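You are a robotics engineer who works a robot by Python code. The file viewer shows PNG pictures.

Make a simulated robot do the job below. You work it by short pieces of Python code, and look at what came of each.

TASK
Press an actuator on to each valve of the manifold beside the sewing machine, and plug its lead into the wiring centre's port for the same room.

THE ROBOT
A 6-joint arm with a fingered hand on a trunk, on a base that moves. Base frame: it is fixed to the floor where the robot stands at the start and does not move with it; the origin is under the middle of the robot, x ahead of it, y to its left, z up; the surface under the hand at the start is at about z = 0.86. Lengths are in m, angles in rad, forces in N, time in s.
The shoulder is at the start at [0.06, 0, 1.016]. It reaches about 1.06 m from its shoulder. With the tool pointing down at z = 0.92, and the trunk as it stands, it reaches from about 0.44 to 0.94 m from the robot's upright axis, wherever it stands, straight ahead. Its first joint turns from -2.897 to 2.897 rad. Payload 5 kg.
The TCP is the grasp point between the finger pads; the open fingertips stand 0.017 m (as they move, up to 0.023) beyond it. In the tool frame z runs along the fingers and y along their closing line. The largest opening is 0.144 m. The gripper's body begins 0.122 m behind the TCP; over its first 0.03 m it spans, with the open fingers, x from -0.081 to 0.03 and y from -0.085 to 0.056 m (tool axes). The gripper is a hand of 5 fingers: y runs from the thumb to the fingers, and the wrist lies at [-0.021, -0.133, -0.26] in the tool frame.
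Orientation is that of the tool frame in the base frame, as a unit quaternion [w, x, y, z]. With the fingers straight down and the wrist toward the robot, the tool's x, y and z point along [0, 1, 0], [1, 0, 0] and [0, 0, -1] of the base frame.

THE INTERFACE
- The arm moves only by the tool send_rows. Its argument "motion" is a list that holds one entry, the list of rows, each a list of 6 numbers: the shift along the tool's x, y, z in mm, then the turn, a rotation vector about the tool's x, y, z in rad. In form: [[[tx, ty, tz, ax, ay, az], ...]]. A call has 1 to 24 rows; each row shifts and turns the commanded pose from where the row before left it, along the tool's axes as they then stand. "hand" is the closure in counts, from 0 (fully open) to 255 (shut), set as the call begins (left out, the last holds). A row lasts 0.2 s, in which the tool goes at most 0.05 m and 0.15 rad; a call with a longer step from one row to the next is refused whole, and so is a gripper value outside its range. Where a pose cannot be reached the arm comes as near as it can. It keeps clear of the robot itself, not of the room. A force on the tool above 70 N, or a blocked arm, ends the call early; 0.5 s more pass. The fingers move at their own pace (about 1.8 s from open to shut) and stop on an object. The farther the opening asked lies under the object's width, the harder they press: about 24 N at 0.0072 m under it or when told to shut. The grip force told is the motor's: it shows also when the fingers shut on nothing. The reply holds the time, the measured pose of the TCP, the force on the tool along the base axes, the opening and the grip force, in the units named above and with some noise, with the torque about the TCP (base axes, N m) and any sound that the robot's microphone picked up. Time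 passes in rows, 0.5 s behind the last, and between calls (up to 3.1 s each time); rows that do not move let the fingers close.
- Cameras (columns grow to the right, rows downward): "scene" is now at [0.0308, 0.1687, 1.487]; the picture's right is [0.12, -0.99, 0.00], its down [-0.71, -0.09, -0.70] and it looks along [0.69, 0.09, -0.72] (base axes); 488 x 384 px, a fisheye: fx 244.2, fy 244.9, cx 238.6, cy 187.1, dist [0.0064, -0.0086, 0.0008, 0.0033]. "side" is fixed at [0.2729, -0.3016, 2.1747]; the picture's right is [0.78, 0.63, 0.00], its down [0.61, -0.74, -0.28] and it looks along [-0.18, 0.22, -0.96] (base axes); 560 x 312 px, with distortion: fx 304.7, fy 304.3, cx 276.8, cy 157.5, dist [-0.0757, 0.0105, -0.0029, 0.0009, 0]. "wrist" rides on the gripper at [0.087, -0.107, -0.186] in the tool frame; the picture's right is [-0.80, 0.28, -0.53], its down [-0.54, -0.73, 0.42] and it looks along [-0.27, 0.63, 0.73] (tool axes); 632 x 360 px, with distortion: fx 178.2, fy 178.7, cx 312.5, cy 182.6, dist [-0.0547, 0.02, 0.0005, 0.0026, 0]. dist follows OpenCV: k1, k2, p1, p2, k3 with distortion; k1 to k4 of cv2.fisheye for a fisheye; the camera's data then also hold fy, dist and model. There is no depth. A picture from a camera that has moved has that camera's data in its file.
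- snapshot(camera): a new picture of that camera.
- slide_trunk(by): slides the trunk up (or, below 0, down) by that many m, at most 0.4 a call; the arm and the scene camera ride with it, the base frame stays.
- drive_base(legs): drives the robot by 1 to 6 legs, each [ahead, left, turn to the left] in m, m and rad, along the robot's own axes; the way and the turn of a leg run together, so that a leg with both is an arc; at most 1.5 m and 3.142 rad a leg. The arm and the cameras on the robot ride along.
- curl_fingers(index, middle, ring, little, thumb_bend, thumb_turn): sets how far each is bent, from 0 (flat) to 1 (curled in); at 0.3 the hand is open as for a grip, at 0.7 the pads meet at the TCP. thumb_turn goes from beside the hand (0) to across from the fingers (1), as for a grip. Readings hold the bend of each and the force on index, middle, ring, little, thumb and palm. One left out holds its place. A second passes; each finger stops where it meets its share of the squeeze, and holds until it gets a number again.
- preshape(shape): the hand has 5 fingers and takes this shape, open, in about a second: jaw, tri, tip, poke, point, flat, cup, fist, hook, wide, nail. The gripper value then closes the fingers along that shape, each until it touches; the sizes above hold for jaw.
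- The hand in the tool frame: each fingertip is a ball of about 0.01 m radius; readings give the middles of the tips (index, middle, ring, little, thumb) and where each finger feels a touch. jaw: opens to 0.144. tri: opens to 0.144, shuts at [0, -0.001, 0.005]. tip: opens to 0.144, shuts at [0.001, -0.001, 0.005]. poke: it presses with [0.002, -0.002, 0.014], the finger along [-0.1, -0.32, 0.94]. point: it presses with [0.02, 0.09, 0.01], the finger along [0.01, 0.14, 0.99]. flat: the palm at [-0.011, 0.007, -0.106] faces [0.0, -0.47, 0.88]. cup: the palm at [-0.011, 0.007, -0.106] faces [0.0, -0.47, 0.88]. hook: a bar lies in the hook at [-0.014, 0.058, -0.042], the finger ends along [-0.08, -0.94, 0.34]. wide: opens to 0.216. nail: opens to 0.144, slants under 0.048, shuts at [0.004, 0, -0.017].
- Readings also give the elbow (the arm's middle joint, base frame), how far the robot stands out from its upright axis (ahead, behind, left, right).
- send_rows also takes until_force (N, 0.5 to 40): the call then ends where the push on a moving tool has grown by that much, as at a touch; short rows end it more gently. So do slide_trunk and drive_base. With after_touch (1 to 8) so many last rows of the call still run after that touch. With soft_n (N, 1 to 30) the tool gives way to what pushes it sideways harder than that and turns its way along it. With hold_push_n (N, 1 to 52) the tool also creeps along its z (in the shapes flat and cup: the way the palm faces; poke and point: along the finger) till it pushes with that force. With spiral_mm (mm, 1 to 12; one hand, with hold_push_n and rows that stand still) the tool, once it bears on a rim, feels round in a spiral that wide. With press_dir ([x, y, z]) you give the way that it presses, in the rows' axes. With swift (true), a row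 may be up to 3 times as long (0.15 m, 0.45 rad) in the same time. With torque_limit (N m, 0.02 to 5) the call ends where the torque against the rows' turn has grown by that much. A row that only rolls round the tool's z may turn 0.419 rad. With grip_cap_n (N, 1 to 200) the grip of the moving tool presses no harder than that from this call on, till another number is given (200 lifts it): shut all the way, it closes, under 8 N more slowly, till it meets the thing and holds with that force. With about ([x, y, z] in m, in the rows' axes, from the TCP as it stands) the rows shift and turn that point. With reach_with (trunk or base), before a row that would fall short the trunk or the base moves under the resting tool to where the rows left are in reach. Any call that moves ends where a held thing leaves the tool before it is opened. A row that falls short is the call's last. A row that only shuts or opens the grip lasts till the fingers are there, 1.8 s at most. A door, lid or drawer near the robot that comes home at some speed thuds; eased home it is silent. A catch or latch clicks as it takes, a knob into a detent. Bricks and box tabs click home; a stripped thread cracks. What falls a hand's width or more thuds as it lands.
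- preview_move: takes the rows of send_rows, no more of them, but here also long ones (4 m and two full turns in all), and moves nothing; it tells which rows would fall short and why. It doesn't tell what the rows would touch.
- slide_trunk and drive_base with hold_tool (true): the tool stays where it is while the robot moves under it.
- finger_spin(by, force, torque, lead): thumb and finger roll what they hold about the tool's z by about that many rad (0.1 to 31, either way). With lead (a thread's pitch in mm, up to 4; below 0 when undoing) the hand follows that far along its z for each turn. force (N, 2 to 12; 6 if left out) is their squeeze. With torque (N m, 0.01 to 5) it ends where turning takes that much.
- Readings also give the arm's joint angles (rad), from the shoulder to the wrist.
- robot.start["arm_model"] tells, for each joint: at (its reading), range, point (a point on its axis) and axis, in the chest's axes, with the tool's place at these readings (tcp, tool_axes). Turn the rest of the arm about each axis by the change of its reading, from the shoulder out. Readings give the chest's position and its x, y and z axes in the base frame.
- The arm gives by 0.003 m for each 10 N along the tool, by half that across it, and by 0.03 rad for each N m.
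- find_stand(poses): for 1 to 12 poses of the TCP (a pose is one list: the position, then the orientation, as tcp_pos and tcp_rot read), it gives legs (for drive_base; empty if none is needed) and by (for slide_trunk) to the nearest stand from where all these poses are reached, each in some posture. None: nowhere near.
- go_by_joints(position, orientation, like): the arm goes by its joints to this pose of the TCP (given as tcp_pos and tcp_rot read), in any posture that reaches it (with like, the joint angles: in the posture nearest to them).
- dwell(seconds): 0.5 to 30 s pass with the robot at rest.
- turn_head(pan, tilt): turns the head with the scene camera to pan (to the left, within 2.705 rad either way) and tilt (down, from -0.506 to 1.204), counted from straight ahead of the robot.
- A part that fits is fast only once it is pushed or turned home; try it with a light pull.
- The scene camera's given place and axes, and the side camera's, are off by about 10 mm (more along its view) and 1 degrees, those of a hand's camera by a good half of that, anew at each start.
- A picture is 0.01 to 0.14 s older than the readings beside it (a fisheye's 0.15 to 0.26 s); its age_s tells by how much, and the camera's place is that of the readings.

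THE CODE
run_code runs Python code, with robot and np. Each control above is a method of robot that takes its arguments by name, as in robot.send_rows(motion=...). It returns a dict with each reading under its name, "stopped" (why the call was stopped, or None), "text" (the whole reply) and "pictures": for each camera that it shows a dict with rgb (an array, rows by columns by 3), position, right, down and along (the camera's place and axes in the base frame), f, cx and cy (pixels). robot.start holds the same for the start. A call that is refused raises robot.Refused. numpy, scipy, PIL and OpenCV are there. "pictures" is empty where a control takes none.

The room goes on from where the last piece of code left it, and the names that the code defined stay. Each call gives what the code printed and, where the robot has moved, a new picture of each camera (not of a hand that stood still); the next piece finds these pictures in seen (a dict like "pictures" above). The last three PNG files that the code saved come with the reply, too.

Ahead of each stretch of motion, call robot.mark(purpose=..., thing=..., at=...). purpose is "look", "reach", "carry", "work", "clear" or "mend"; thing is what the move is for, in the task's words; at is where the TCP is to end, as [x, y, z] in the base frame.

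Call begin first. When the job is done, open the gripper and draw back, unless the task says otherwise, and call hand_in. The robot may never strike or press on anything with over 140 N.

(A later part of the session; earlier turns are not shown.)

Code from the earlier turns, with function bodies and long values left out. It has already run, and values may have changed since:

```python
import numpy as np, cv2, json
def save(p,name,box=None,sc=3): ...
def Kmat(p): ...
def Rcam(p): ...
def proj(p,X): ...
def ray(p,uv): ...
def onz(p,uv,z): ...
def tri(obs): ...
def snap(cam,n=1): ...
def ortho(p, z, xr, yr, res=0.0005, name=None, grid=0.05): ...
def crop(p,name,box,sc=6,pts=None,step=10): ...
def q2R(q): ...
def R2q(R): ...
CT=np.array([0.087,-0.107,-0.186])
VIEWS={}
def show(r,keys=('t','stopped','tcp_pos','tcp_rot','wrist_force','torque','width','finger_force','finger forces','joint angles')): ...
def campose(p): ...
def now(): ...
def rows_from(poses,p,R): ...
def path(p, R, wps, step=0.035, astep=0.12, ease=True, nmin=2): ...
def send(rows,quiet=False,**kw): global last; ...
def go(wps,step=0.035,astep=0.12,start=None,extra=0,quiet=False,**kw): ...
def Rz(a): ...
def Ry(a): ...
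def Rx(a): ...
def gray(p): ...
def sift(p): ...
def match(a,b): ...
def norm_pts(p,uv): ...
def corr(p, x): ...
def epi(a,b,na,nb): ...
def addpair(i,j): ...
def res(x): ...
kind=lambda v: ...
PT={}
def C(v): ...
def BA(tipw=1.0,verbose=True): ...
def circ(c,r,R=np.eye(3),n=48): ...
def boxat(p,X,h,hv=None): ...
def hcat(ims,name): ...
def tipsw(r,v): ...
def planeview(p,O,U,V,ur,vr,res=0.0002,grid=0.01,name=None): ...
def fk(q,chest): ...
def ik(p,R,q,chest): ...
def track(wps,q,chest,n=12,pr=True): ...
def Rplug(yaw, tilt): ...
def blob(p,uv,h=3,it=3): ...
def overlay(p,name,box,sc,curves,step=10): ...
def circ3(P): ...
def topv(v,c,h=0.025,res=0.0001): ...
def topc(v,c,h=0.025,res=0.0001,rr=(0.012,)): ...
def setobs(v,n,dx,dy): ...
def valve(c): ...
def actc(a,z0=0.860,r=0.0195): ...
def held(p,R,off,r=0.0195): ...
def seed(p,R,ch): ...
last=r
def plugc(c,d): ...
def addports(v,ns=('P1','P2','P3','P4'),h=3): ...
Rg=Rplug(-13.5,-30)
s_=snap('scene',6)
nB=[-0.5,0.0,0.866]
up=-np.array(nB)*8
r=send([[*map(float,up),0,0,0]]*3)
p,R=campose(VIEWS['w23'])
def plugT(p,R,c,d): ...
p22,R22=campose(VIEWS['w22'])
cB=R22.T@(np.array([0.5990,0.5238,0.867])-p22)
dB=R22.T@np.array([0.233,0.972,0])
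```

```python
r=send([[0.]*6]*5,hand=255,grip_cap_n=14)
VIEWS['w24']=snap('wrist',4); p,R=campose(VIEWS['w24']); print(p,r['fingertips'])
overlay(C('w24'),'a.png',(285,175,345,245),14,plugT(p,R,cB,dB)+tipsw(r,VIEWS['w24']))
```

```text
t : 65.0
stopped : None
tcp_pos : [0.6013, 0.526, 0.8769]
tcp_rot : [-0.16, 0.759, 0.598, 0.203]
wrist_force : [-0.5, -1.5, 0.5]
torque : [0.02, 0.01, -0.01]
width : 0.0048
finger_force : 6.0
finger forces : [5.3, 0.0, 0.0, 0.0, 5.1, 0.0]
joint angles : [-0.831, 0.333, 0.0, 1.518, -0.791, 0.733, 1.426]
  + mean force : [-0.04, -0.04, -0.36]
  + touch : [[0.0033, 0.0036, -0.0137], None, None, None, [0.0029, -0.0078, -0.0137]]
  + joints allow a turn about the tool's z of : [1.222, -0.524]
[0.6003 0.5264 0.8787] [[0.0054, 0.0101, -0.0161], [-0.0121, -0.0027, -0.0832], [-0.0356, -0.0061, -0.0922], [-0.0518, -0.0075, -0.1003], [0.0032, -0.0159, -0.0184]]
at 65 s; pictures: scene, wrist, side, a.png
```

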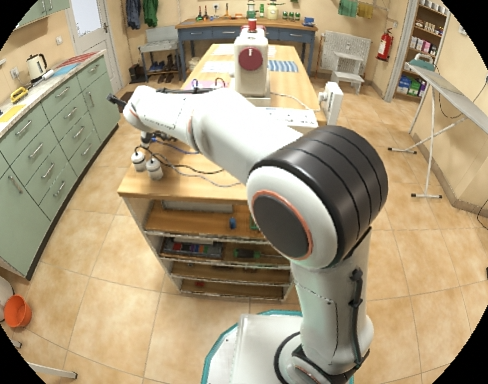

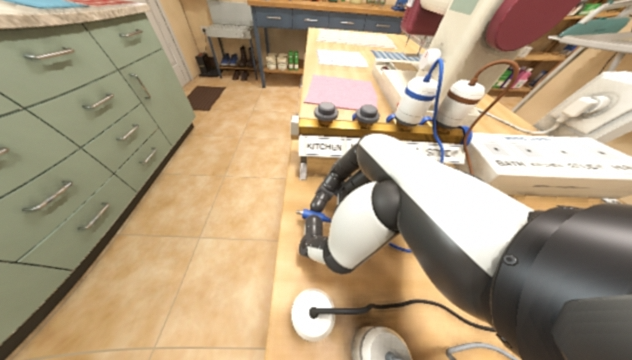

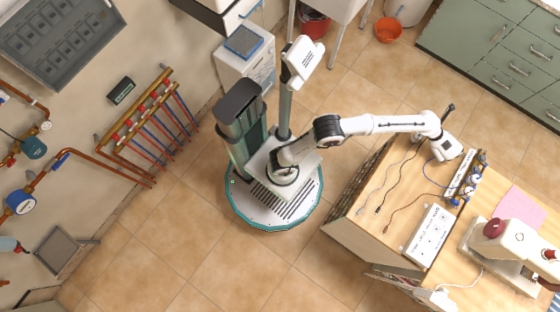

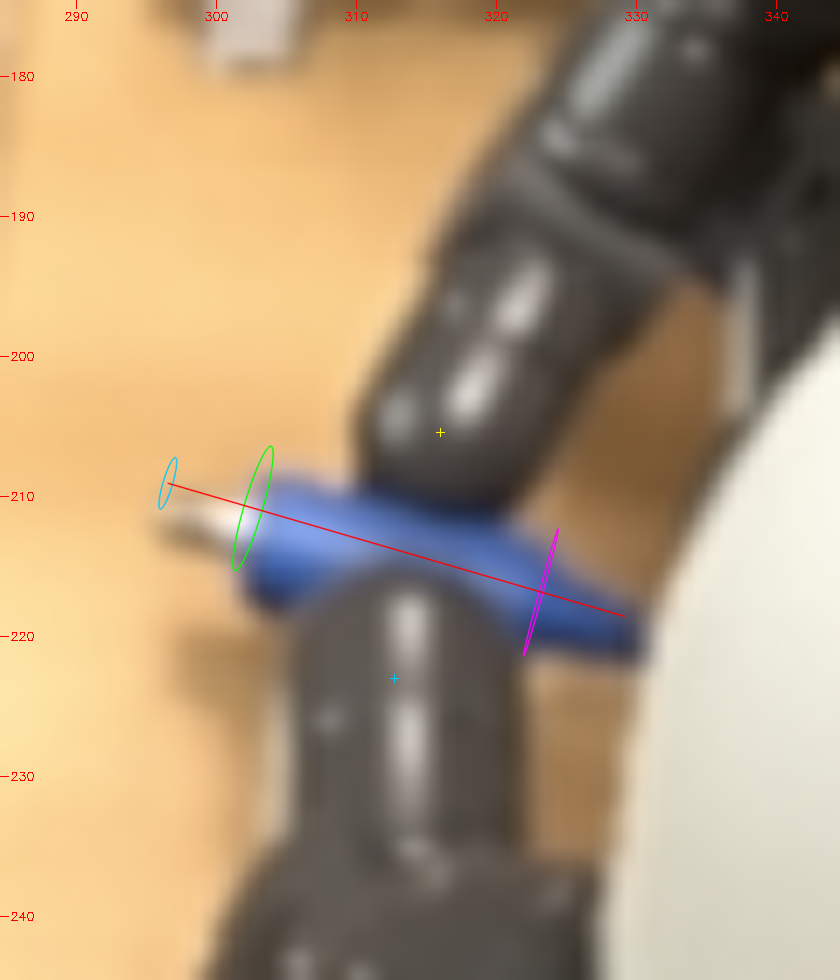

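```python
chest=np.array(last['chest position']); q=np.array(last['joint angles']); print(chest)
def PP(c,R,cT): return (np.array(c,float)-R@cT,R)
for yi in (92,100):
    Ri=Rplug(yi,60)
    wps=[PP((0.595,0.51,0.95),Rplug(-10,-28),cB),PP((0.58,0.41,1.0),Rplug(yi*0.25,0),cB),PP((0.60,0.29,1.0),Rplug(yi*0.62,30),cB),PP((0.68,0.22,0.985),Rplug(yi*0.92,54),cB),PP((0.7396,0.2108,0.955),Ri,cB)]
    track(wps+[PP((0.7396,0.2108,0.93),Ri,cB)],q,chest)
    p,R=now(); rows=path(p,R,wps,0.03,0.13); print(len(rows))
    print(robot.preview_move(motion=[rows[:24]])['text'])
    for w in wps: print('cam',w[0]+w[1]@CT,'wrist',w[0]+w[1]@np.array([-0.021,-0.133,-0.26]))
```

```text
[0.0016 0.0014 0.8478]
[0.5955 0.5119 0.9387] [-0.81  0.28  1.43 -0.68  0.86  1.15] sv 0.087 min 0.078 err 0.0000 
[0.5816 0.4068 0.9891] [-0.69  0.23  1.27 -0.53  1.2   0.01] sv 0.089 min 0.088 err 0.0000 
[0.6073 0.2855 0.9924] [-0.55 -0.01  1.61 -0.38  0.87 -0.78] sv 0.089 min 0.089 err 0.0000 
[0.6909 0.2192 0.9815] [-0.24 -0.04  1.83  0.76  0.54 -2.34] sv 0.055 min 0.053 err 0.0000 
[0.7508 0.2114 0.9527] [-0.15  0.13  1.77  1.14  0.66 -2.94] sv 0.065 min 0.056 err 0.0000 
[0.7508 0.2114 0.9277] [-0.15  0.14  1.81  1.23  0.65 -3.04] sv 0.064 min 0.064 err 0.0000 LIMIT
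23
every row is in reach
fingertips at the last pose, as now bent (base frame): [[0.736, 0.223, 0.954], [0.687, 0.206, 1.003], [0.692, 0.204, 1.028], [0.693, 0.202, 1.046], [0.737, 0.195, 0.957]]
cam [0.4883 0.5201 1.1438] wrist [0.4401 0.3965 1.1584]
cam [0.4491 0.445  1.1751] wrist [0.4674 0.3355 1.2491]
cam [0.4078 0.2873 1.11  ] wrist [0.4411 0.2347 1.228 ]
cam [0.4802 0.1315 1.0205] wrist [0.4813 0.1053 1.1513]
cam [0.5501 0.0973 0.9703] wrist [0.5409 0.071  1.1009]
[0.5955 0.5119 0.9387] [-0.81  0.28  1.43 -0.68  0.86  1.15] sv 0.087 min 0.078 err 0.0000 
[0.5817 0.4068 0.9891] [-0.68  0.23  1.28 -0.5   1.19 -0.04] sv 0.089 min 0.088 err 0.0000 
[0.6076 0.2862 0.9924] [-0.52 -0.02  1.62 -0.25  0.85 -0.95] sv 0.088 min 0.088 err 0.0000 
[0.6909 0.2206 0.9815] [-0.18 -0.01  1.8   0.84  0.72 -2.59] sv 0.072 min 0.064 err 0.0000 
[0.7506 0.2129 0.9527] [-0.09  0.18  1.71  1.07  0.88 -3.06] sv 0.084 min 0.073 err 0.0000 LIMIT
[0.7506 0.2129 0.9277] [-0.09  0.19  1.75  1.13  0.86 -3.14] sv 0.083 min 0.083 err 0.0000 LIMIT
23
every row is in reach
fingertips at the last pose, as now bent (base frame): [[0.735, 0.222, 0.955], [0.689, 0.199, 1.003], [0.694, 0.197, 1.028], [0.695, 0.195, 1.046], [0.739, 0.195, 0.957]]
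cam [0.4883 0.5201 1.1438] wrist [0.4401 0.3965 1.1584]
cam [0.448  0.4405 1.1751] wrist [0.47   0.3316 1.2491]
cam [0.4088 0.2707 1.11  ] wrist [0.4465 0.2212 1.228 ]
cam [0.4931 0.1066 1.0205] wrist [0.4977 0.0807 1.1513]
cam [0.5677 0.072  0.9703] wrist [0.5623 0.0447 1.1009]
at 65 s; pictures: scene, wrist, side
```

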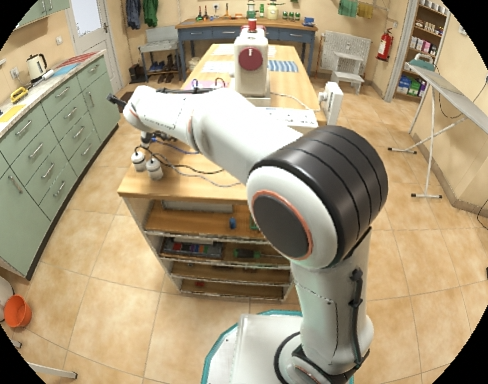

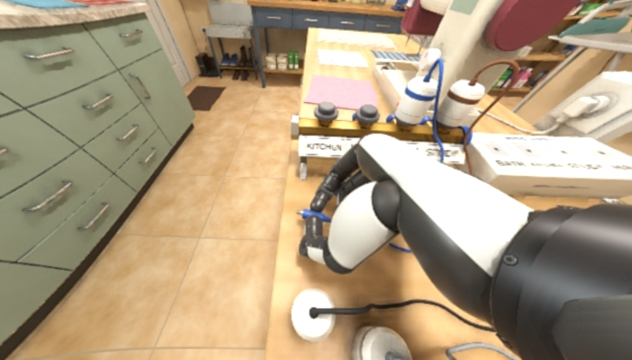

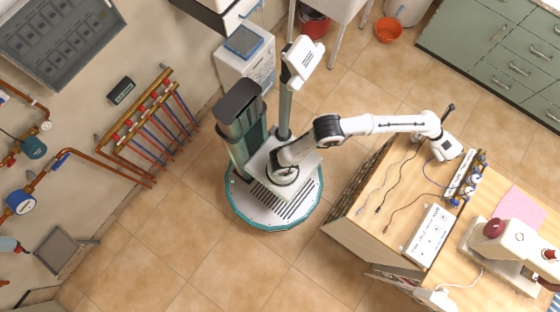

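```python
yi=96; Ri=Rplug(yi,60)
track([PP((0.7396,0.2108,0.955),Ri,cB),PP((0.7396,0.2108,0.93),Ri,cB)],np.array([-0.15,0.13,0,1.7,0.9,0.7,-2.7]),chest+[0,0,-0.06])
wps=[PP((0.595,0.51,0.945),Rplug(-10,-28),cB),PP((0.58,0.41,0.995),Rplug(yi*0.25,0),cB),PP((0.60,0.29,1.01),Rplug(yi*0.62,30),cB),PP((0.67,0.225,1.015),Rplug(yi*0.92,54),cB),PP((0.73,0.2108,1.02),Ri,cB)]
r=go(wps,step=0.03,astep=0.135); print(r['fingertips'],r['chest position'])
VIEWS['w25']=snap('wrist',6); p,R=campose(VIEWS['w25']); print(p,p+R@cB,R@dB)
overlay(C('w25'),'a.png',(285,175,345,245),14,plugT(p,R,cB,dB)+tipsw(r,VIEWS['w25']))
```

```text
[0.7507 0.2122 0.9527] [-0.12  0.12  1.62  0.93  0.83 -2.81] sv 0.079 min 0.071 err 0.0000 
[0.7507 0.2122 0.9277] [-0.12  0.13  1.67  1.    0.8  -2.89] sv 0.078 min 0.078 err 0.0000 
t : 69.9
stopped : None
tcp_pos : [0.7437, 0.2117, 1.0168]
tcp_rot : [0.497, -0.044, 0.866, 0.027]
wrist_force : [-0.2, -0.2, -0.4]
torque : [-0.02, 0.02, -0.02]
width : 0.0038
finger_force : 6.3
finger forces : [9.4, 0.0, 0.0, 0.0, 9.3, 0.0]
joint angles : [-0.115, 0.105, 0.0, 1.632, 0.915, 0.834, -2.793]
  + touch : [[0.0046, 0.0039, -0.0131], None, None, None, [0.0048, -0.0067, -0.0125]]
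  + joints allow a turn about the tool's z of : [0.524, -0.873]
[[0.0054, 0.0101, -0.0161], [-0.0123, -0.0038, -0.0832], [-0.0349, -0.0058, -0.0928], [-0.0518, -0.0075, -0.1003], [0.004, -0.0146, -0.0182]] [-0.001, 0.0007, 0.8476]
[0.7419 0.2131 1.0165] [0.7308 0.2117 1.0188] [-0.0069  0.005  -0.9995]
at 70 s; pictures: scene, wrist, side, a.png
```

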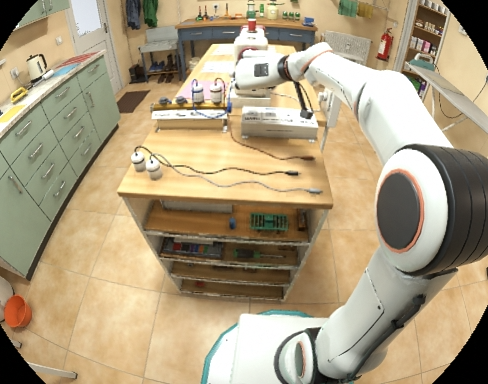

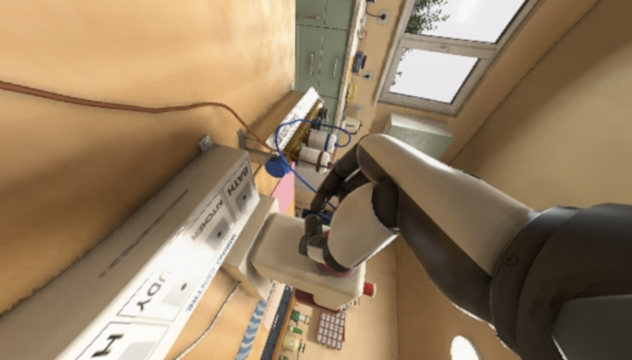

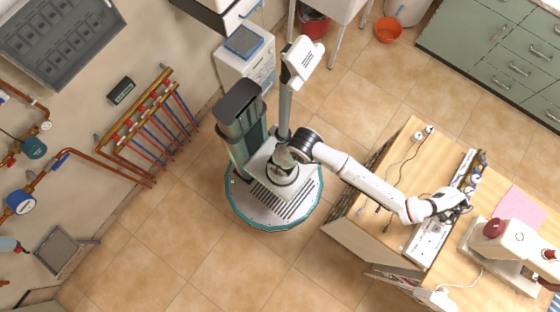

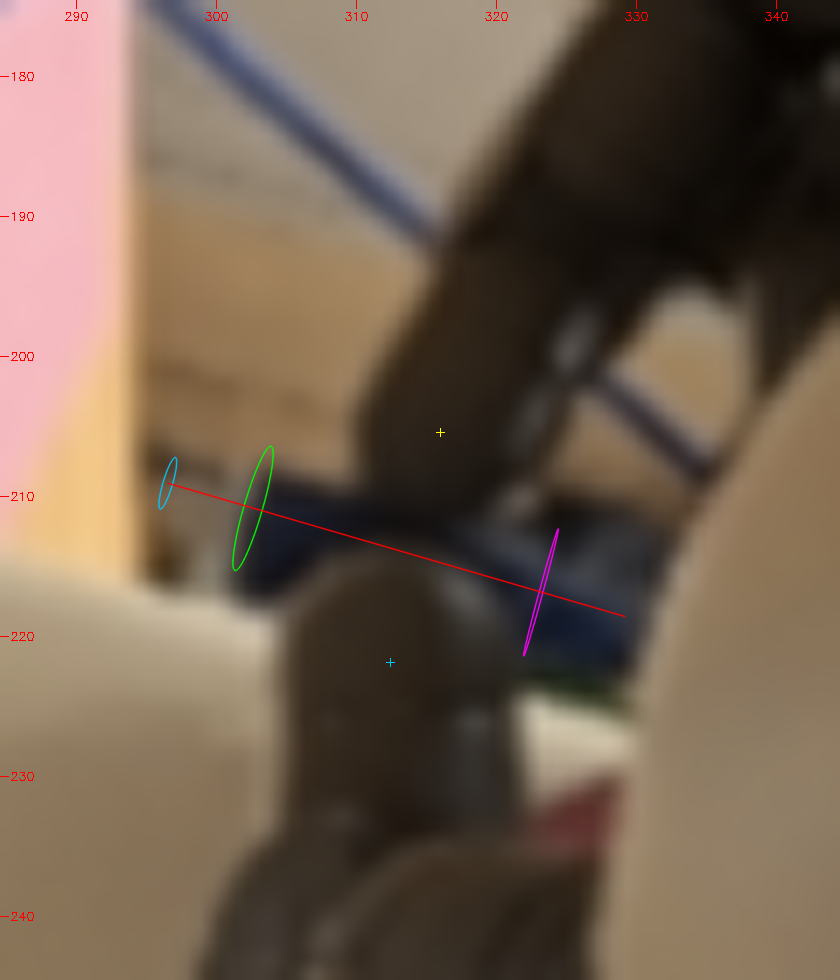

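```python
VIEWS['sc25']=snap('scene',8)
r=robot.slide_trunk(by=-0.06); last=r; show(r); print(r['fingertips'])
VIEWS['w26']=snap('wrist',8); p,R=campose(VIEWS['w26']); print(p,p+R@cB,R@dB)
VIEWS['sc26']=snap('scene',10); VIEWS['sd26']=snap('side',10)
def bright(p,g=0.6):
    q=dict(p); q['rgb']=255*(np.clip(p['rgb'],0,255)/255)**g; return q
overlay(bright(C('w26')),'a.png',(265,180,345,245),16,plugT(p,R,cB,dB)+[circ(PT['P1'],0.003)])
pc=C('sc26'); overlay(pc,'b.png',boxat(pc,p,45,35),14,plugT(p,R,cB,dB)+[circ(PT['P1'],0.003)])
pc=C('sd26'); overlay(pc,'c.png',boxat(pc,p,35,35),14,plugT(p,R,cB,dB)+[circ(PT['P1'],0.003)])
```

```text
t : 71.4
stopped : None
tcp_pos : [0.7445, 0.2117, 0.9553]
tcp_rot : [0.498, -0.047, 0.866, 0.028]
wrist_force : [0.1, -0.4, 0.2]
torque : [0.04, 0.01, 0.01]
width : 0.004
finger_force : 6.4
finger forces : [6.0, 0.0, 0.0, 0.0, 5.8, 0.0]
joint angles : [-0.115, 0.106, 0.0, 1.632, 0.916, 0.841, -2.803]
  + touch : [[0.0042, 0.004, -0.0136], None, None, None, [0.003, -0.0068, -0.0131]]
[[0.005, 0.0106, -0.0147], [-0.0123, -0.0038, -0.0832], [-0.0349, -0.0058, -0.0928], [-0.0518, -0.0075, -0.1003], [0.004, -0.0146, -0.0182]]
[0.7425 0.2133 0.9573] [0.7313 0.2119 0.9597] [-0.0065  0.0046 -0.9995]
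at 71 s; pictures: scene, wrist, side, a.png, b.png, c.png
```

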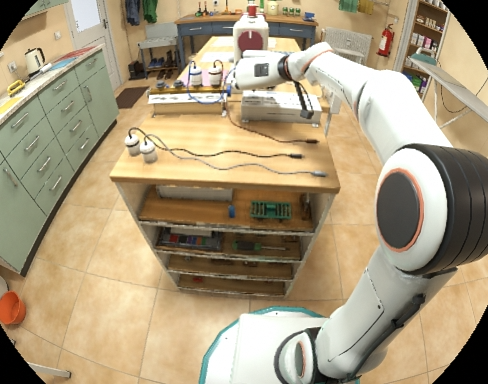

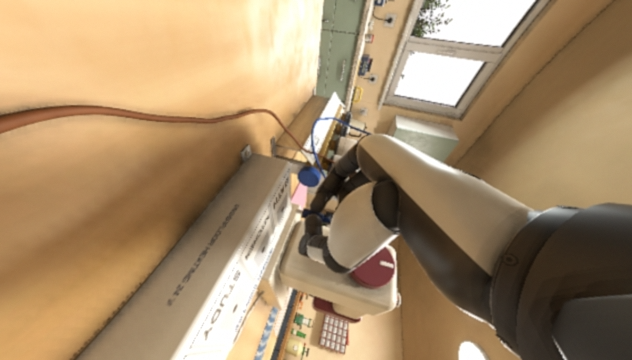

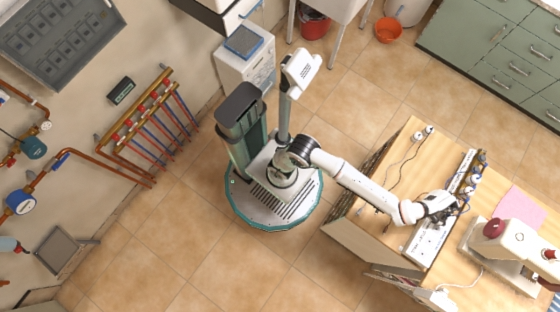

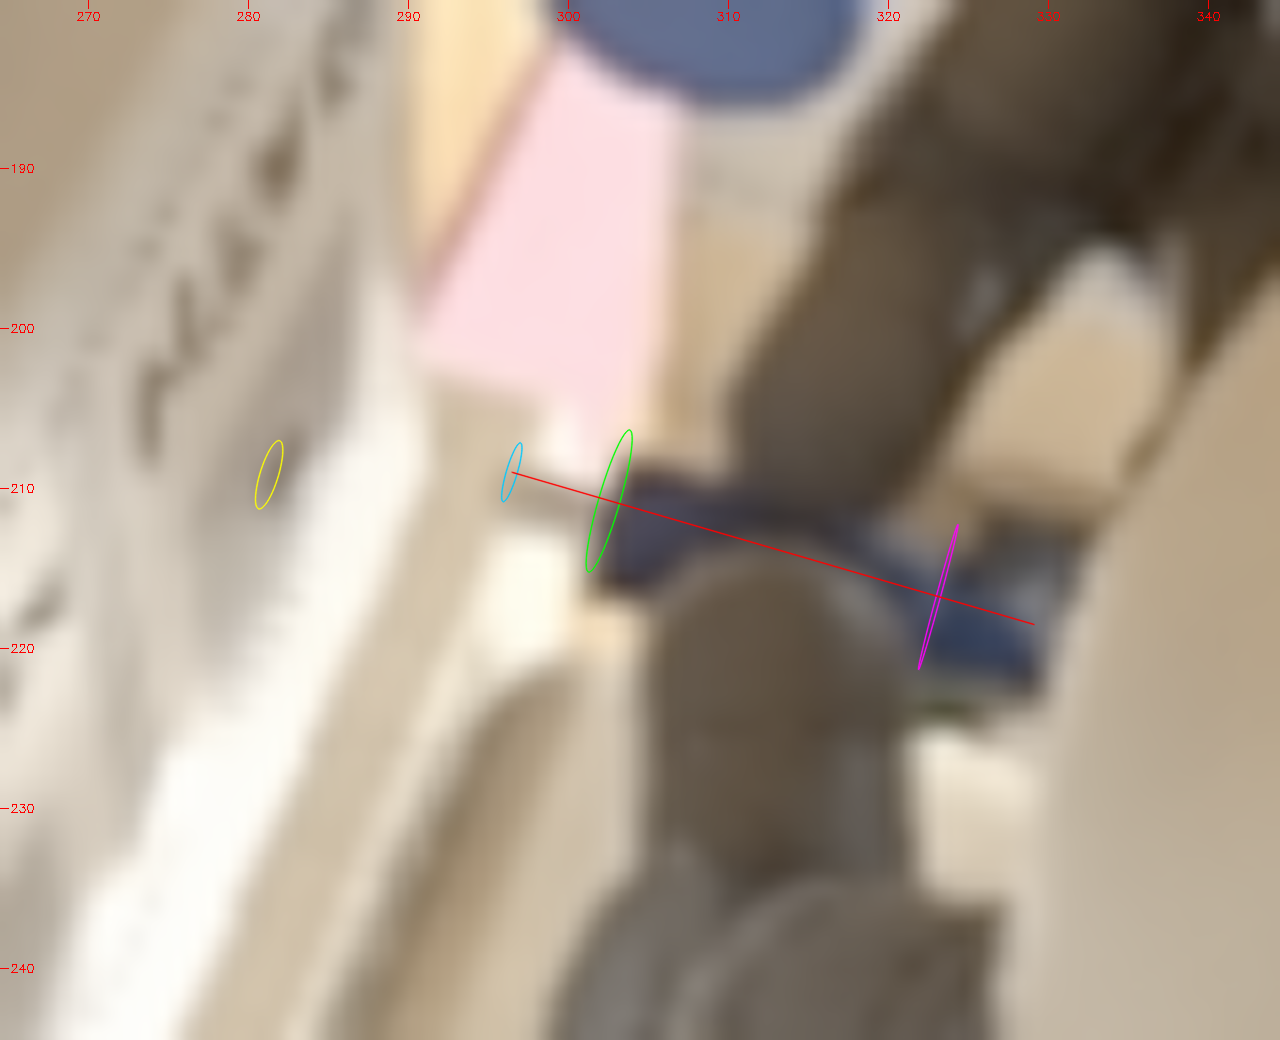

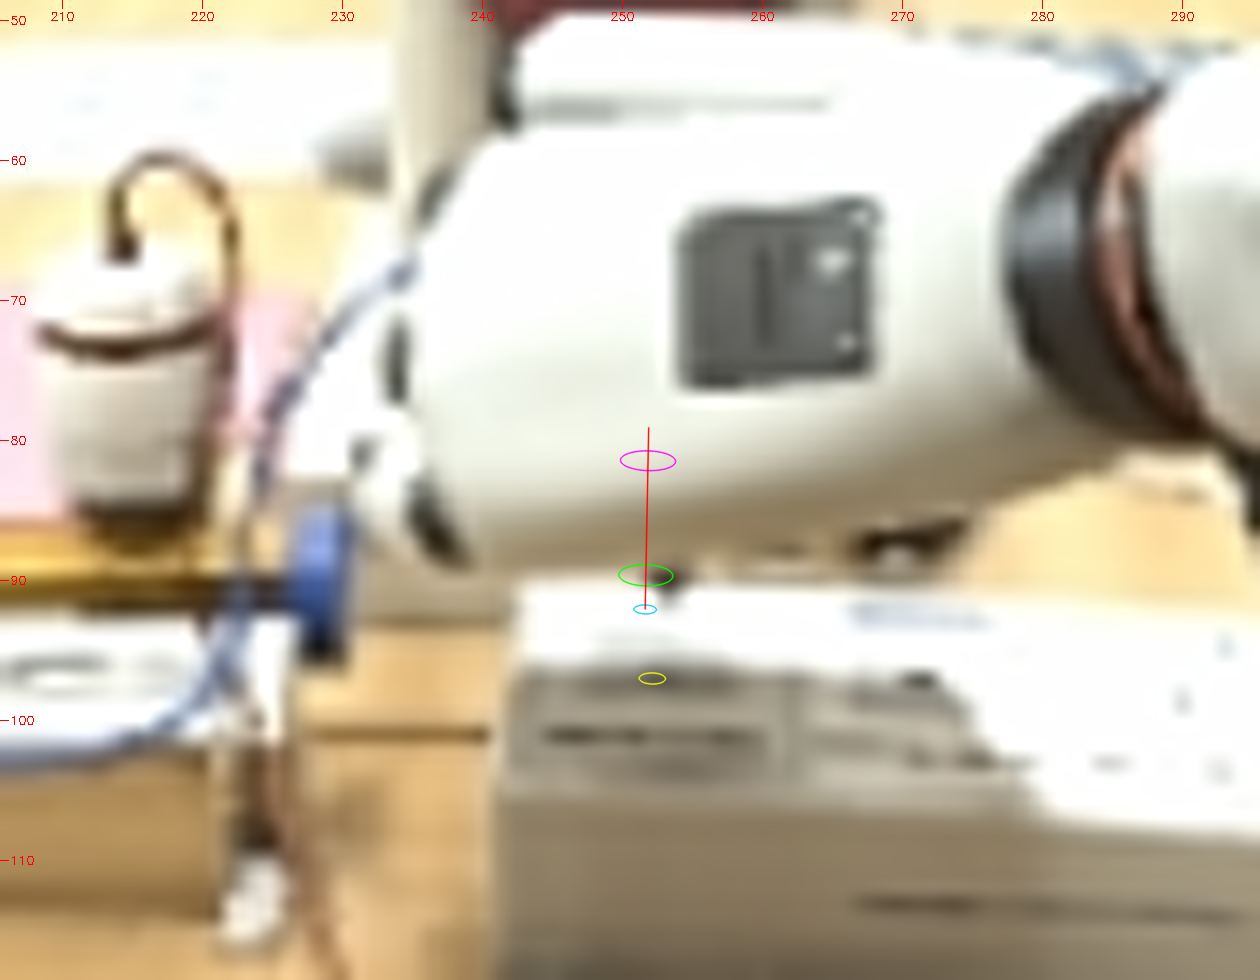

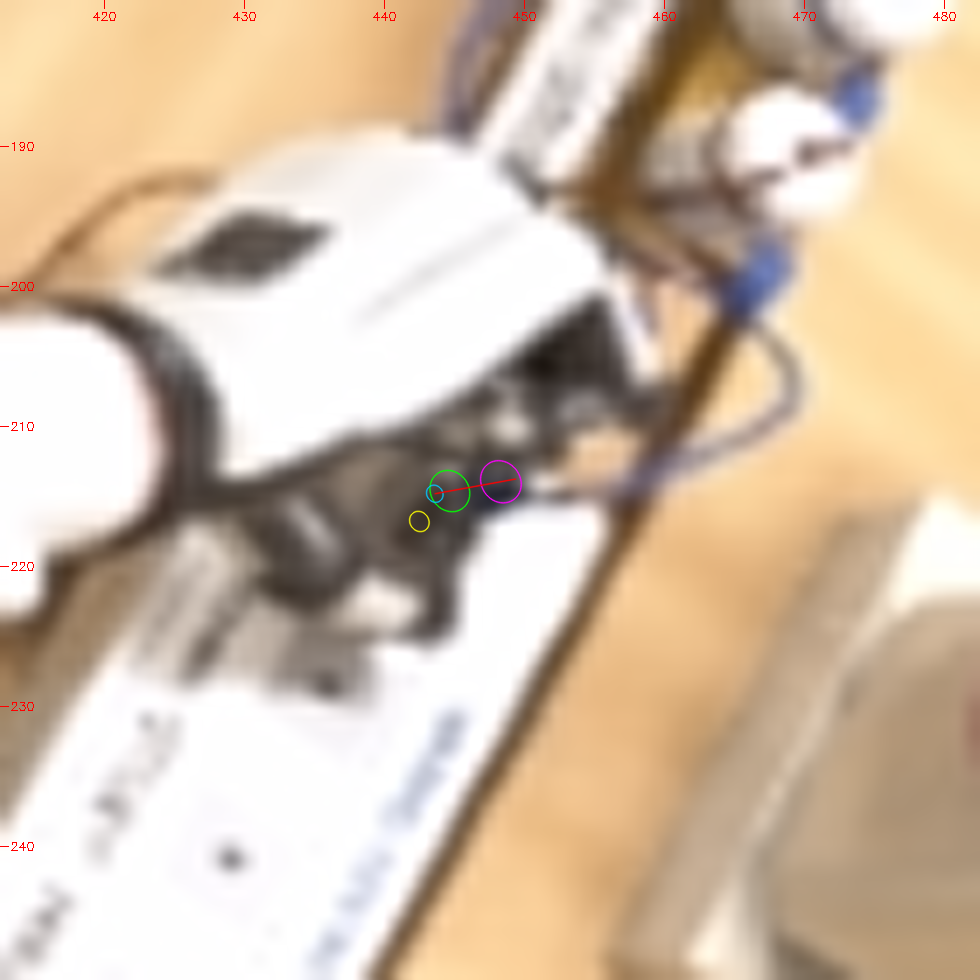

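```python
pc=C('sc26')
for n in ('P2','P3','P4'):
    g=proj(pc,PT[n])[0]; print(n,g,blob(VIEWS['sc26'],g,2))
pw=C('w26')
def stretch(p,box,lo=None,hi=None):
    q=dict(p); a=np.asarray(p['rgb'],np.float32); w=a[box[1]:box[3],box[0]:box[2]]
    lo=np.percentile(w,0.5) if lo is None else lo; hi=np.percentile(w,99.5) if hi is None else hi
    q['rgb']=np.clip((a-lo)/(hi-lo),0,1)*255; return q
box=(215,190,310,310)
overlay(stretch(pw,box,60,255),'a.png',box,10,[circ(PT[n],0.003) for n in ('P1','P2','P3')])
box=(272,198,308,222)
hcat([overlay(stretch(pw,box,40,230),None,box,30,[],step=2)],'b.png')
box=(242,82,278,104)
overlay(pc,'c.png',box,30,[PT['P1'][None],PT['P2'][None]],step=2)
```

```text
P2 [270.7868  97.7856] (271.0, 97.96)
P3 [289.3316  98.9375] (290.0, 98.62)
P4 [307.5776 100.4219] (308.76, 100.12)
at 71 s; pictures: a.png, b.png, c.png
```

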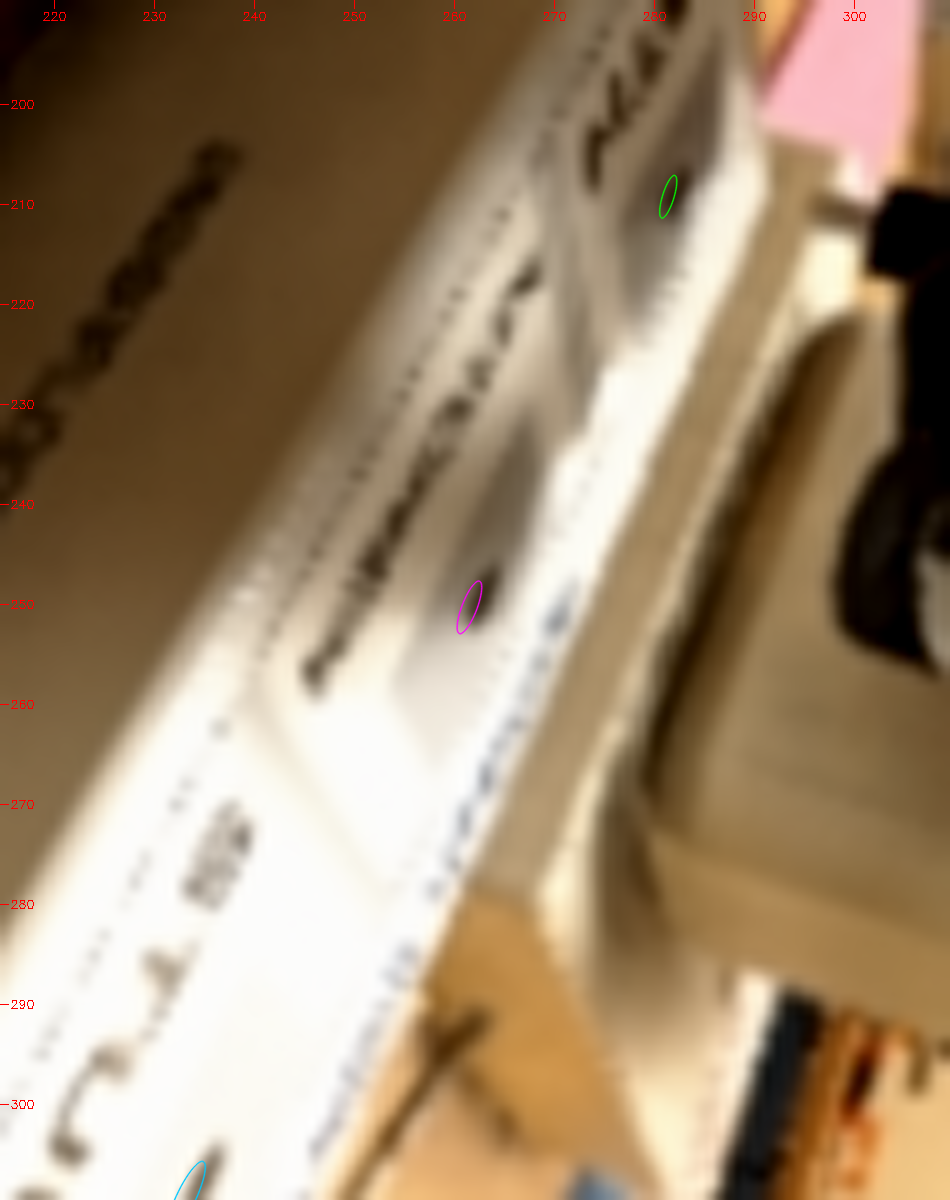

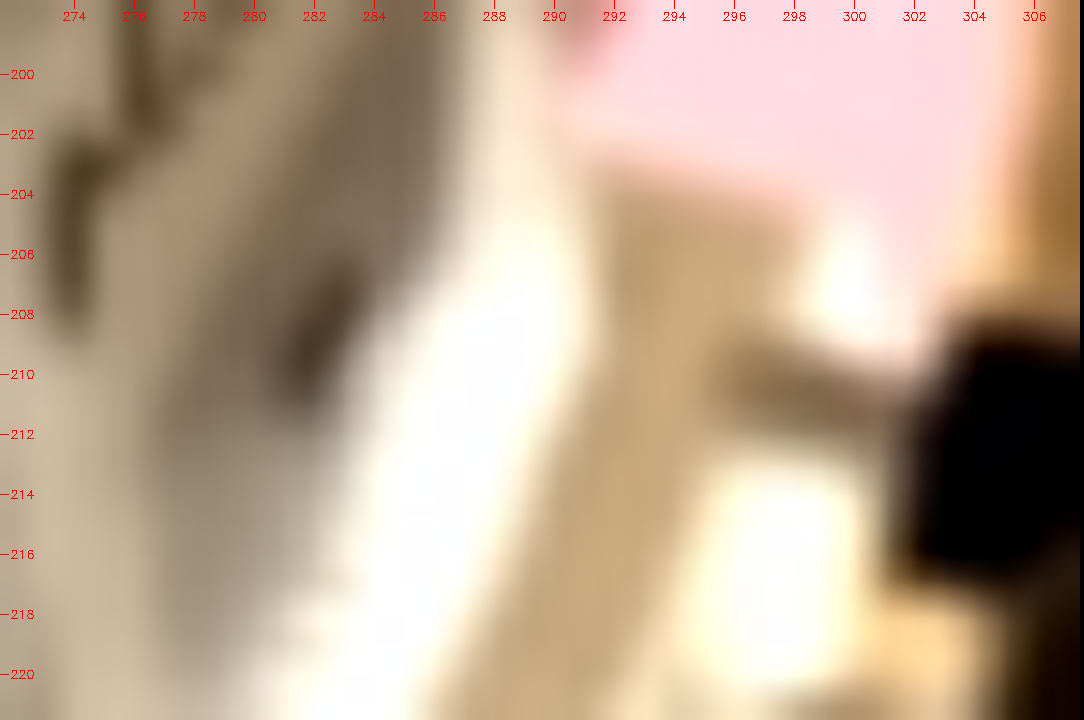

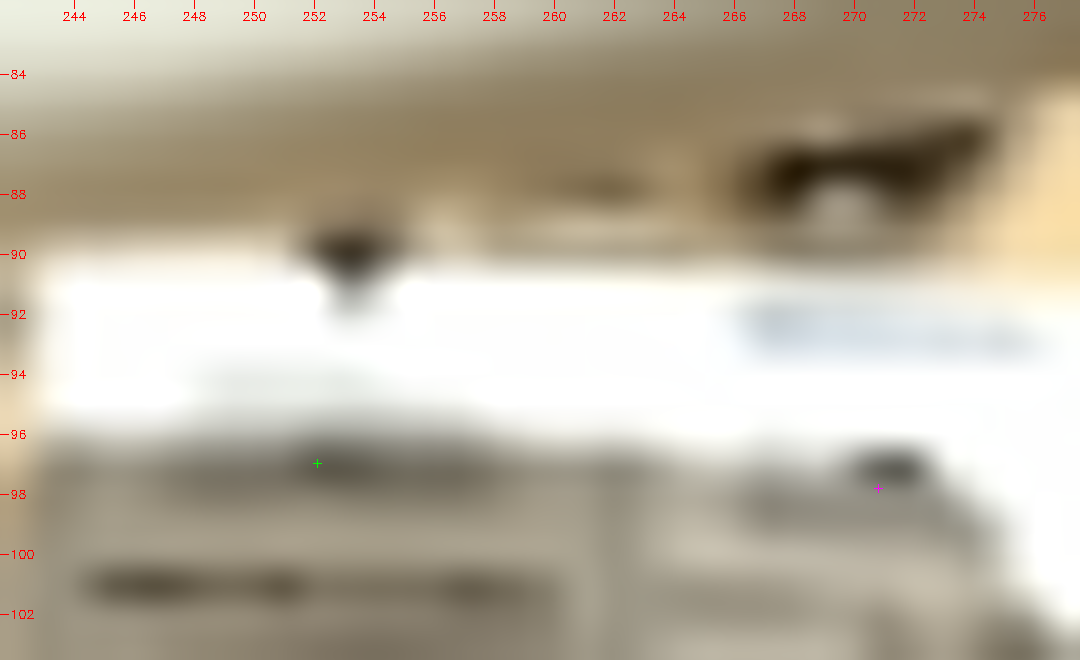

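```python
H,e1=tri([(pw,(282.1,208.8)),(pc,(252.6,96.6))]); T,e2=tri([(pw,(295.5,210.2)),(pc,(253.2,91.9))])
print(H,e1,T,e2,'H-T',(H-T)*1000)
p,R=campose(VIEWS['w26']); print('tip in tool',R.T@(T-p),'model',cB+0.0225*dB, 'P1',PT['P1'])
# tip on its wrist ray, by the model's distance
Tm=p+R@(cB+0.0225*dB); v=ray(pw,(295.5,210.2)); T2=pw['position']+v*((Tm-pw['position'])@v); print('T2',T2,R.T@(T2-p),v)
v=ray(pw,(282.1,208.8)); H2=pw['position']+v*((PT['P1']-pw['position'])@v); print('H2',H2,(H2-T2)*1000)
```

```text
[0.7361 0.209  0.9182] [array([0.3, 0.3]), array([-0. ,  0.2])] [0.7282 0.207  0.9382] [array([0.6, 0.6]), array([-0.1,  0.3])] H-T [  7.9377   2.0214 -20.0096]
tip in tool [ 0.0239 -0.0048 -0.0033] model [ 0.0231 -0.0002  0.0003] P1 [0.7396 0.2108 0.9158]
T2 [0.7321 0.2104 0.9364] [ 0.0234 -0.0019  0.0014] [ 0.806   0.5616 -0.1867]
H2 [0.7393 0.2115 0.9166] [  7.232    1.1624 -19.7516]
at 71 s; pictures: none, as the robot has not moved
```

```python
p,R=now(); d=np.array([0.0075,0.0015,-0.016])
r=go([(p+d*[0.7,0.7,0.45],R),(p+d,R)],step=0.007,until_force=3)
VIEWS['w27']=snap('wrist',8); p,R=campose(VIEWS['w27']); tipT=np.array([0.0234,-0.0019,0.0010]); print(p,p+R@tipT)
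VIEWS['sc27']=snap('scene',10); pw=C('w27'); pc=C('sc27')
box=(278,196,314,222)
overlay(stretch(pw,box,30,230),'a.png',box,30,[(p+R@tipT)[None],PT['P1'][None]],step=2)
box=(242,82,278,104)
overlay(pc,'b.png',box,30,[(p+R@tipT)[None],PT['P1'][None]],step=2)
```

```text
t : 72.8
stopped : None
tcp_pos : [0.7514, 0.2131, 0.939]
tcp_rot : [0.497, -0.048, 0.866, 0.03]
wrist_force : [-0.6, 0.5, -0.5]
torque : [0.02, -0.01, -0.01]
width : 0.004
finger_force : 6.3
finger forces : [5.9, 0.0, 0.1, 0.1, 5.7, 0.1]
joint angles : [-0.113, 0.133, 0.0, 1.639, 0.958, 0.826, -2.847]
  + touch : [[0.0047, 0.0044, -0.0127], None, None, None, [0.0027, -0.0067, -0.0126]]
  + joints allow a turn about the tool's z of : [0.349, -0.873]
[0.7494 0.2148 0.9399] [0.7387 0.2118 0.9192]
at 73 s; pictures: scene, wrist, side, a.png, b.png
```

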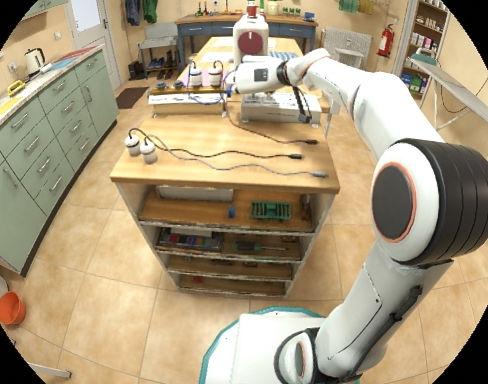

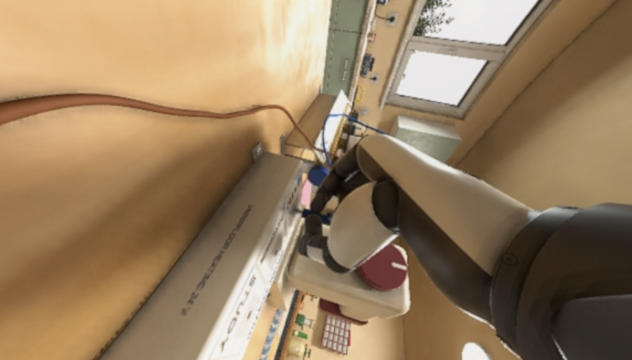

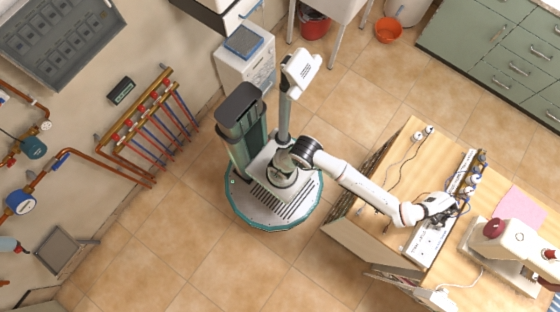

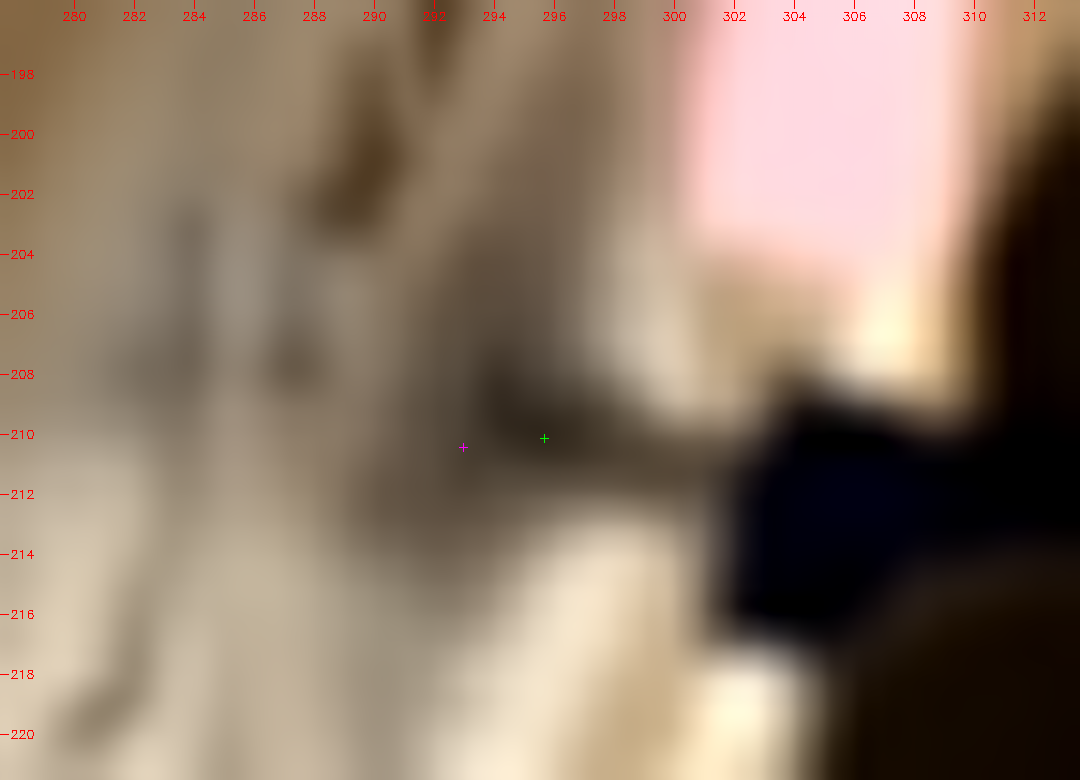

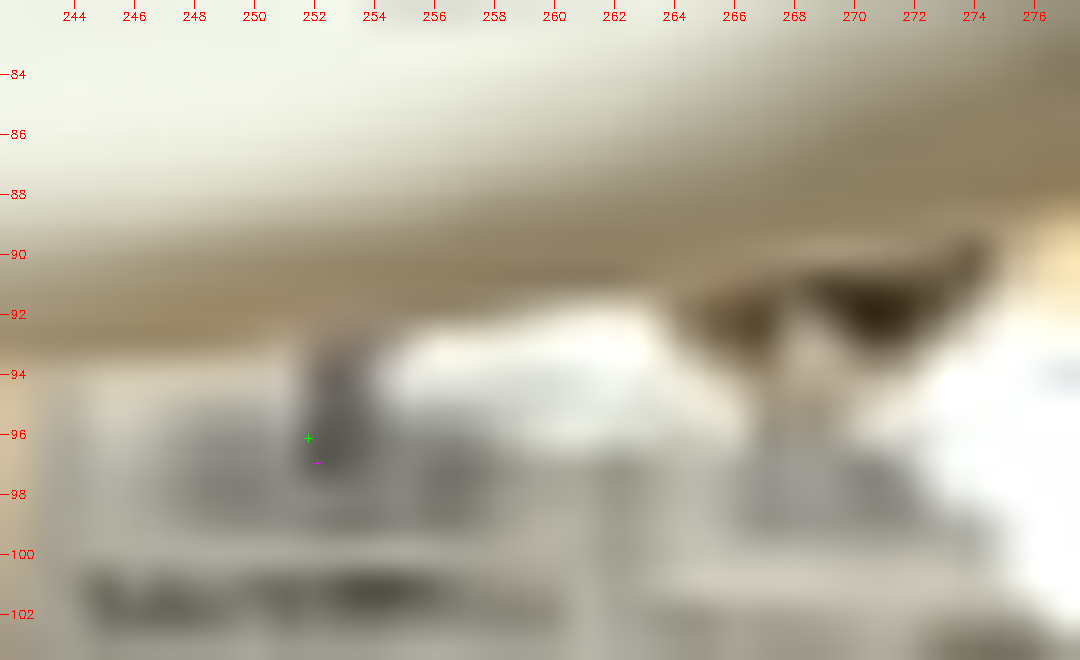

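```python
robot.mark(purpose='work',thing='plug the blue lead into the BATH port',at=[0.751,0.213,0.927])
p,R=now()
r=go([(p+[0,0.0003,-0.018],R)],step=0.002,until_force=6); print(r['fingertips'])
VIEWS['w28']=snap('wrist',8); p,R=campose(VIEWS['w28']); print(p,p+R@tipT)
pw=C('w28'); box=(285,190,340,235)
overlay(bright(pw),'a.png',box,22,[(p+R@tipT)[None],PT['P1'][None]]+plugc(p+R@(tipT-0.0225*dB),R@dB),step=5)
```

```text
t : 74.8
stopped : stopped in row 8: the force on the tool changed by as much as was asked; the commanded pose now lies on the row's line, as far along as the tool got
tcp_pos : [0.7523, 0.2143, 0.9325]
tcp_rot : [0.497, -0.047, 0.866, 0.028]
wrist_force : [0.0, 1.4, 1.8]
torque : [0.01, 0.04, 0.01]
width : 0.0037
finger_force : 14.4
finger forces : [12.9, 0.0, 0.0, 0.0, 12.0, 0.0]
joint angles : [-0.115, 0.136, 0.0, 1.653, 0.976, 0.819, -2.866]
  + touch : [[0.0043, 0.0049, -0.0104], None, None, None, [0.0029, -0.0068, -0.0108]]
  + joints allow a turn about the tool's z of : [0.349, -0.873]
  + stopped in row 8 : the force on the tool changed by as much as was asked; the commanded pose now lies on the row's line, as far along as the tool got
[[0.005, 0.0106, -0.0147], [-0.0123, -0.0038, -0.0832], [-0.0349, -0.0058, -0.0928], [-0.0518, -0.0075, -0.1003], [0.0024, -0.0152, -0.0183]]
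[0.7498 0.2139 0.9329] [0.7391 0.2109 0.9122]
at 75 s; pictures: scene, wrist, side, a.png
```

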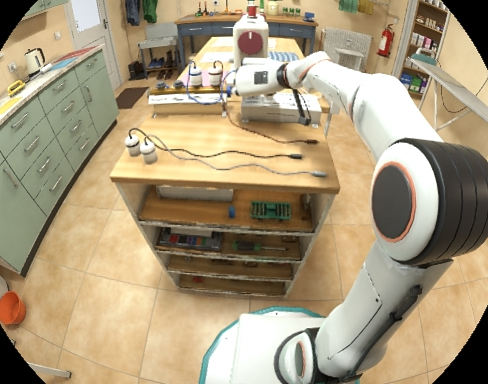

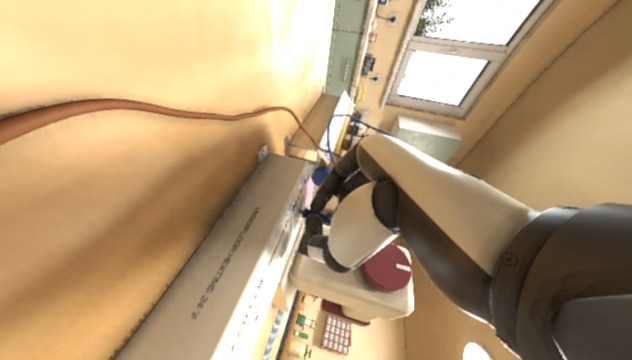

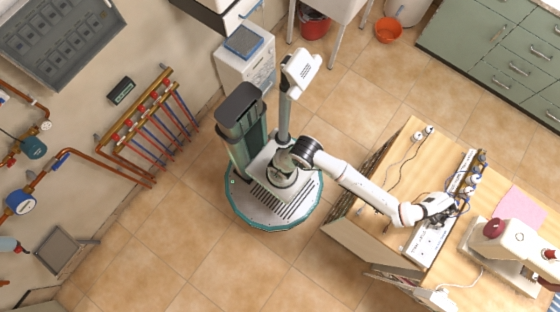

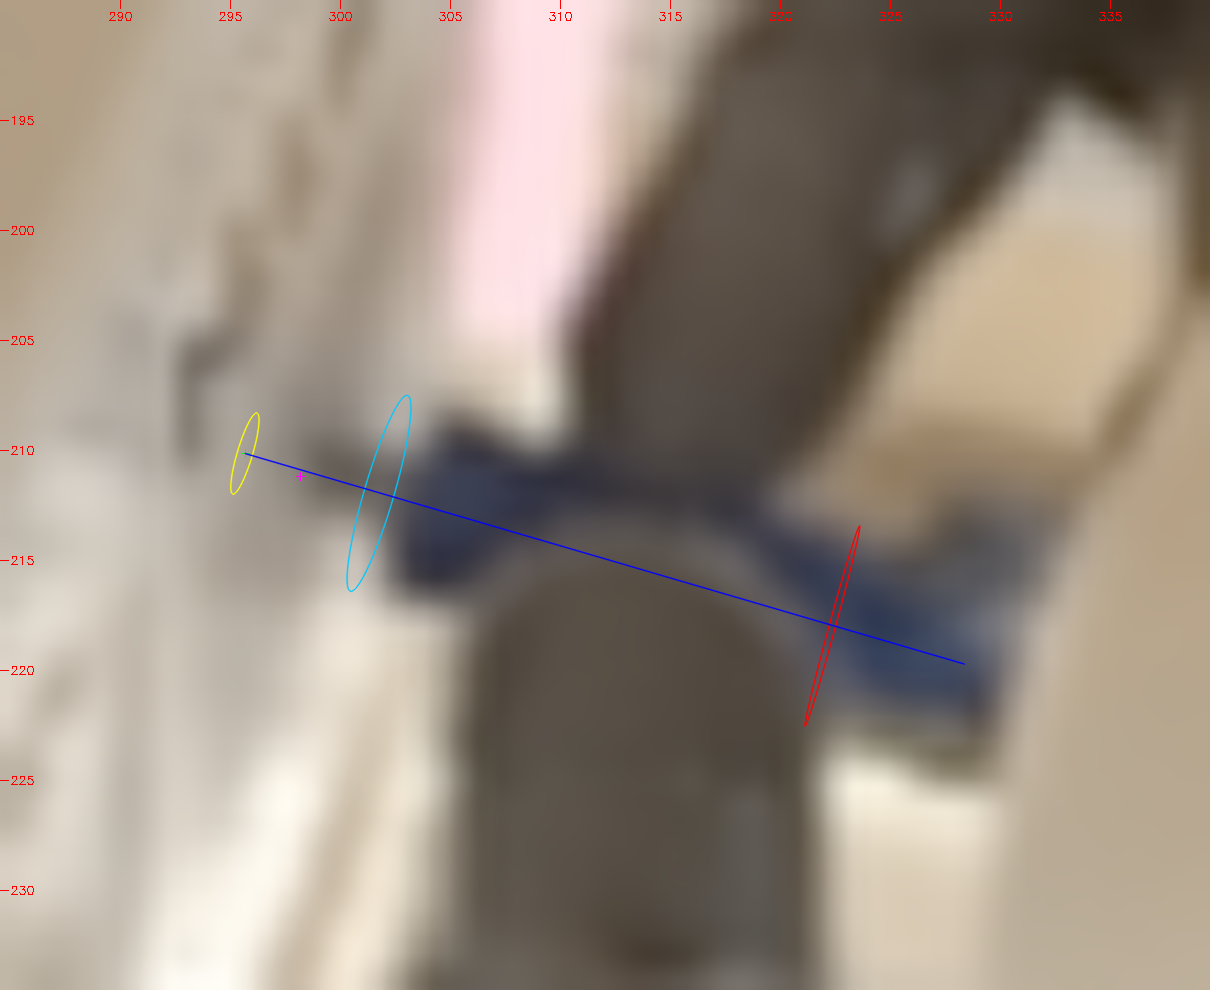

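```python
p,R=now()
r=go([(p+[0,0.0003,-0.013],R)],step=0.002,until_force=10); print(r['fingertips'])
VIEWS['w29']=snap('wrist',8); p,R=campose(VIEWS['w29']); print(p,p+R@tipT)
pw=C('w29'); box=(285,190,340,235)
overlay(bright(pw),'a.png',box,22,[(p+R@tipT)[None],PT['P1'][None]]+plugc(p+R@(tipT-0.0225*dB),R@dB),step=5)
```

```text
t : 76.8
stopped : stopped in row 7: the force on the tool changed by as much as was asked; the commanded pose now lies on the row's line, as far along as the tool got
tcp_pos : [0.7515, 0.2142, 0.9288]
tcp_rot : [0.499, -0.046, 0.865, 0.029]
wrist_force : [0.3, 2.4, 0.6]
torque : [0.01, 0.0, -0.02]
width : 0.0041
finger_force : 14.0
finger forces : [14.2, 0.0, 0.0, 0.0, 13.0, 0.0]
joint angles : [-0.115, 0.134, 0.0, 1.667, 0.998, 0.812, -2.887]
  + touch : [[0.0044, 0.005, -0.0094], None, None, None, [0.0031, -0.0068, -0.0109]]
  + joints allow a turn about the tool's z of : [0.349, -0.873]
  + stopped in row 7 : the force on the tool changed by as much as was asked; the commanded pose now lies on the row's line, as far along as the tool got
[[0.005, 0.0106, -0.0147], [-0.0123, -0.0038, -0.0832], [-0.0349, -0.0058, -0.0928], [-0.0529, -0.0069, -0.1006], [0.0015, -0.0157, -0.018]]
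[0.7485 0.2145 0.9296] [0.7379 0.2116 0.9089]
at 77 s; pictures: scene, wrist, side, a.png
```

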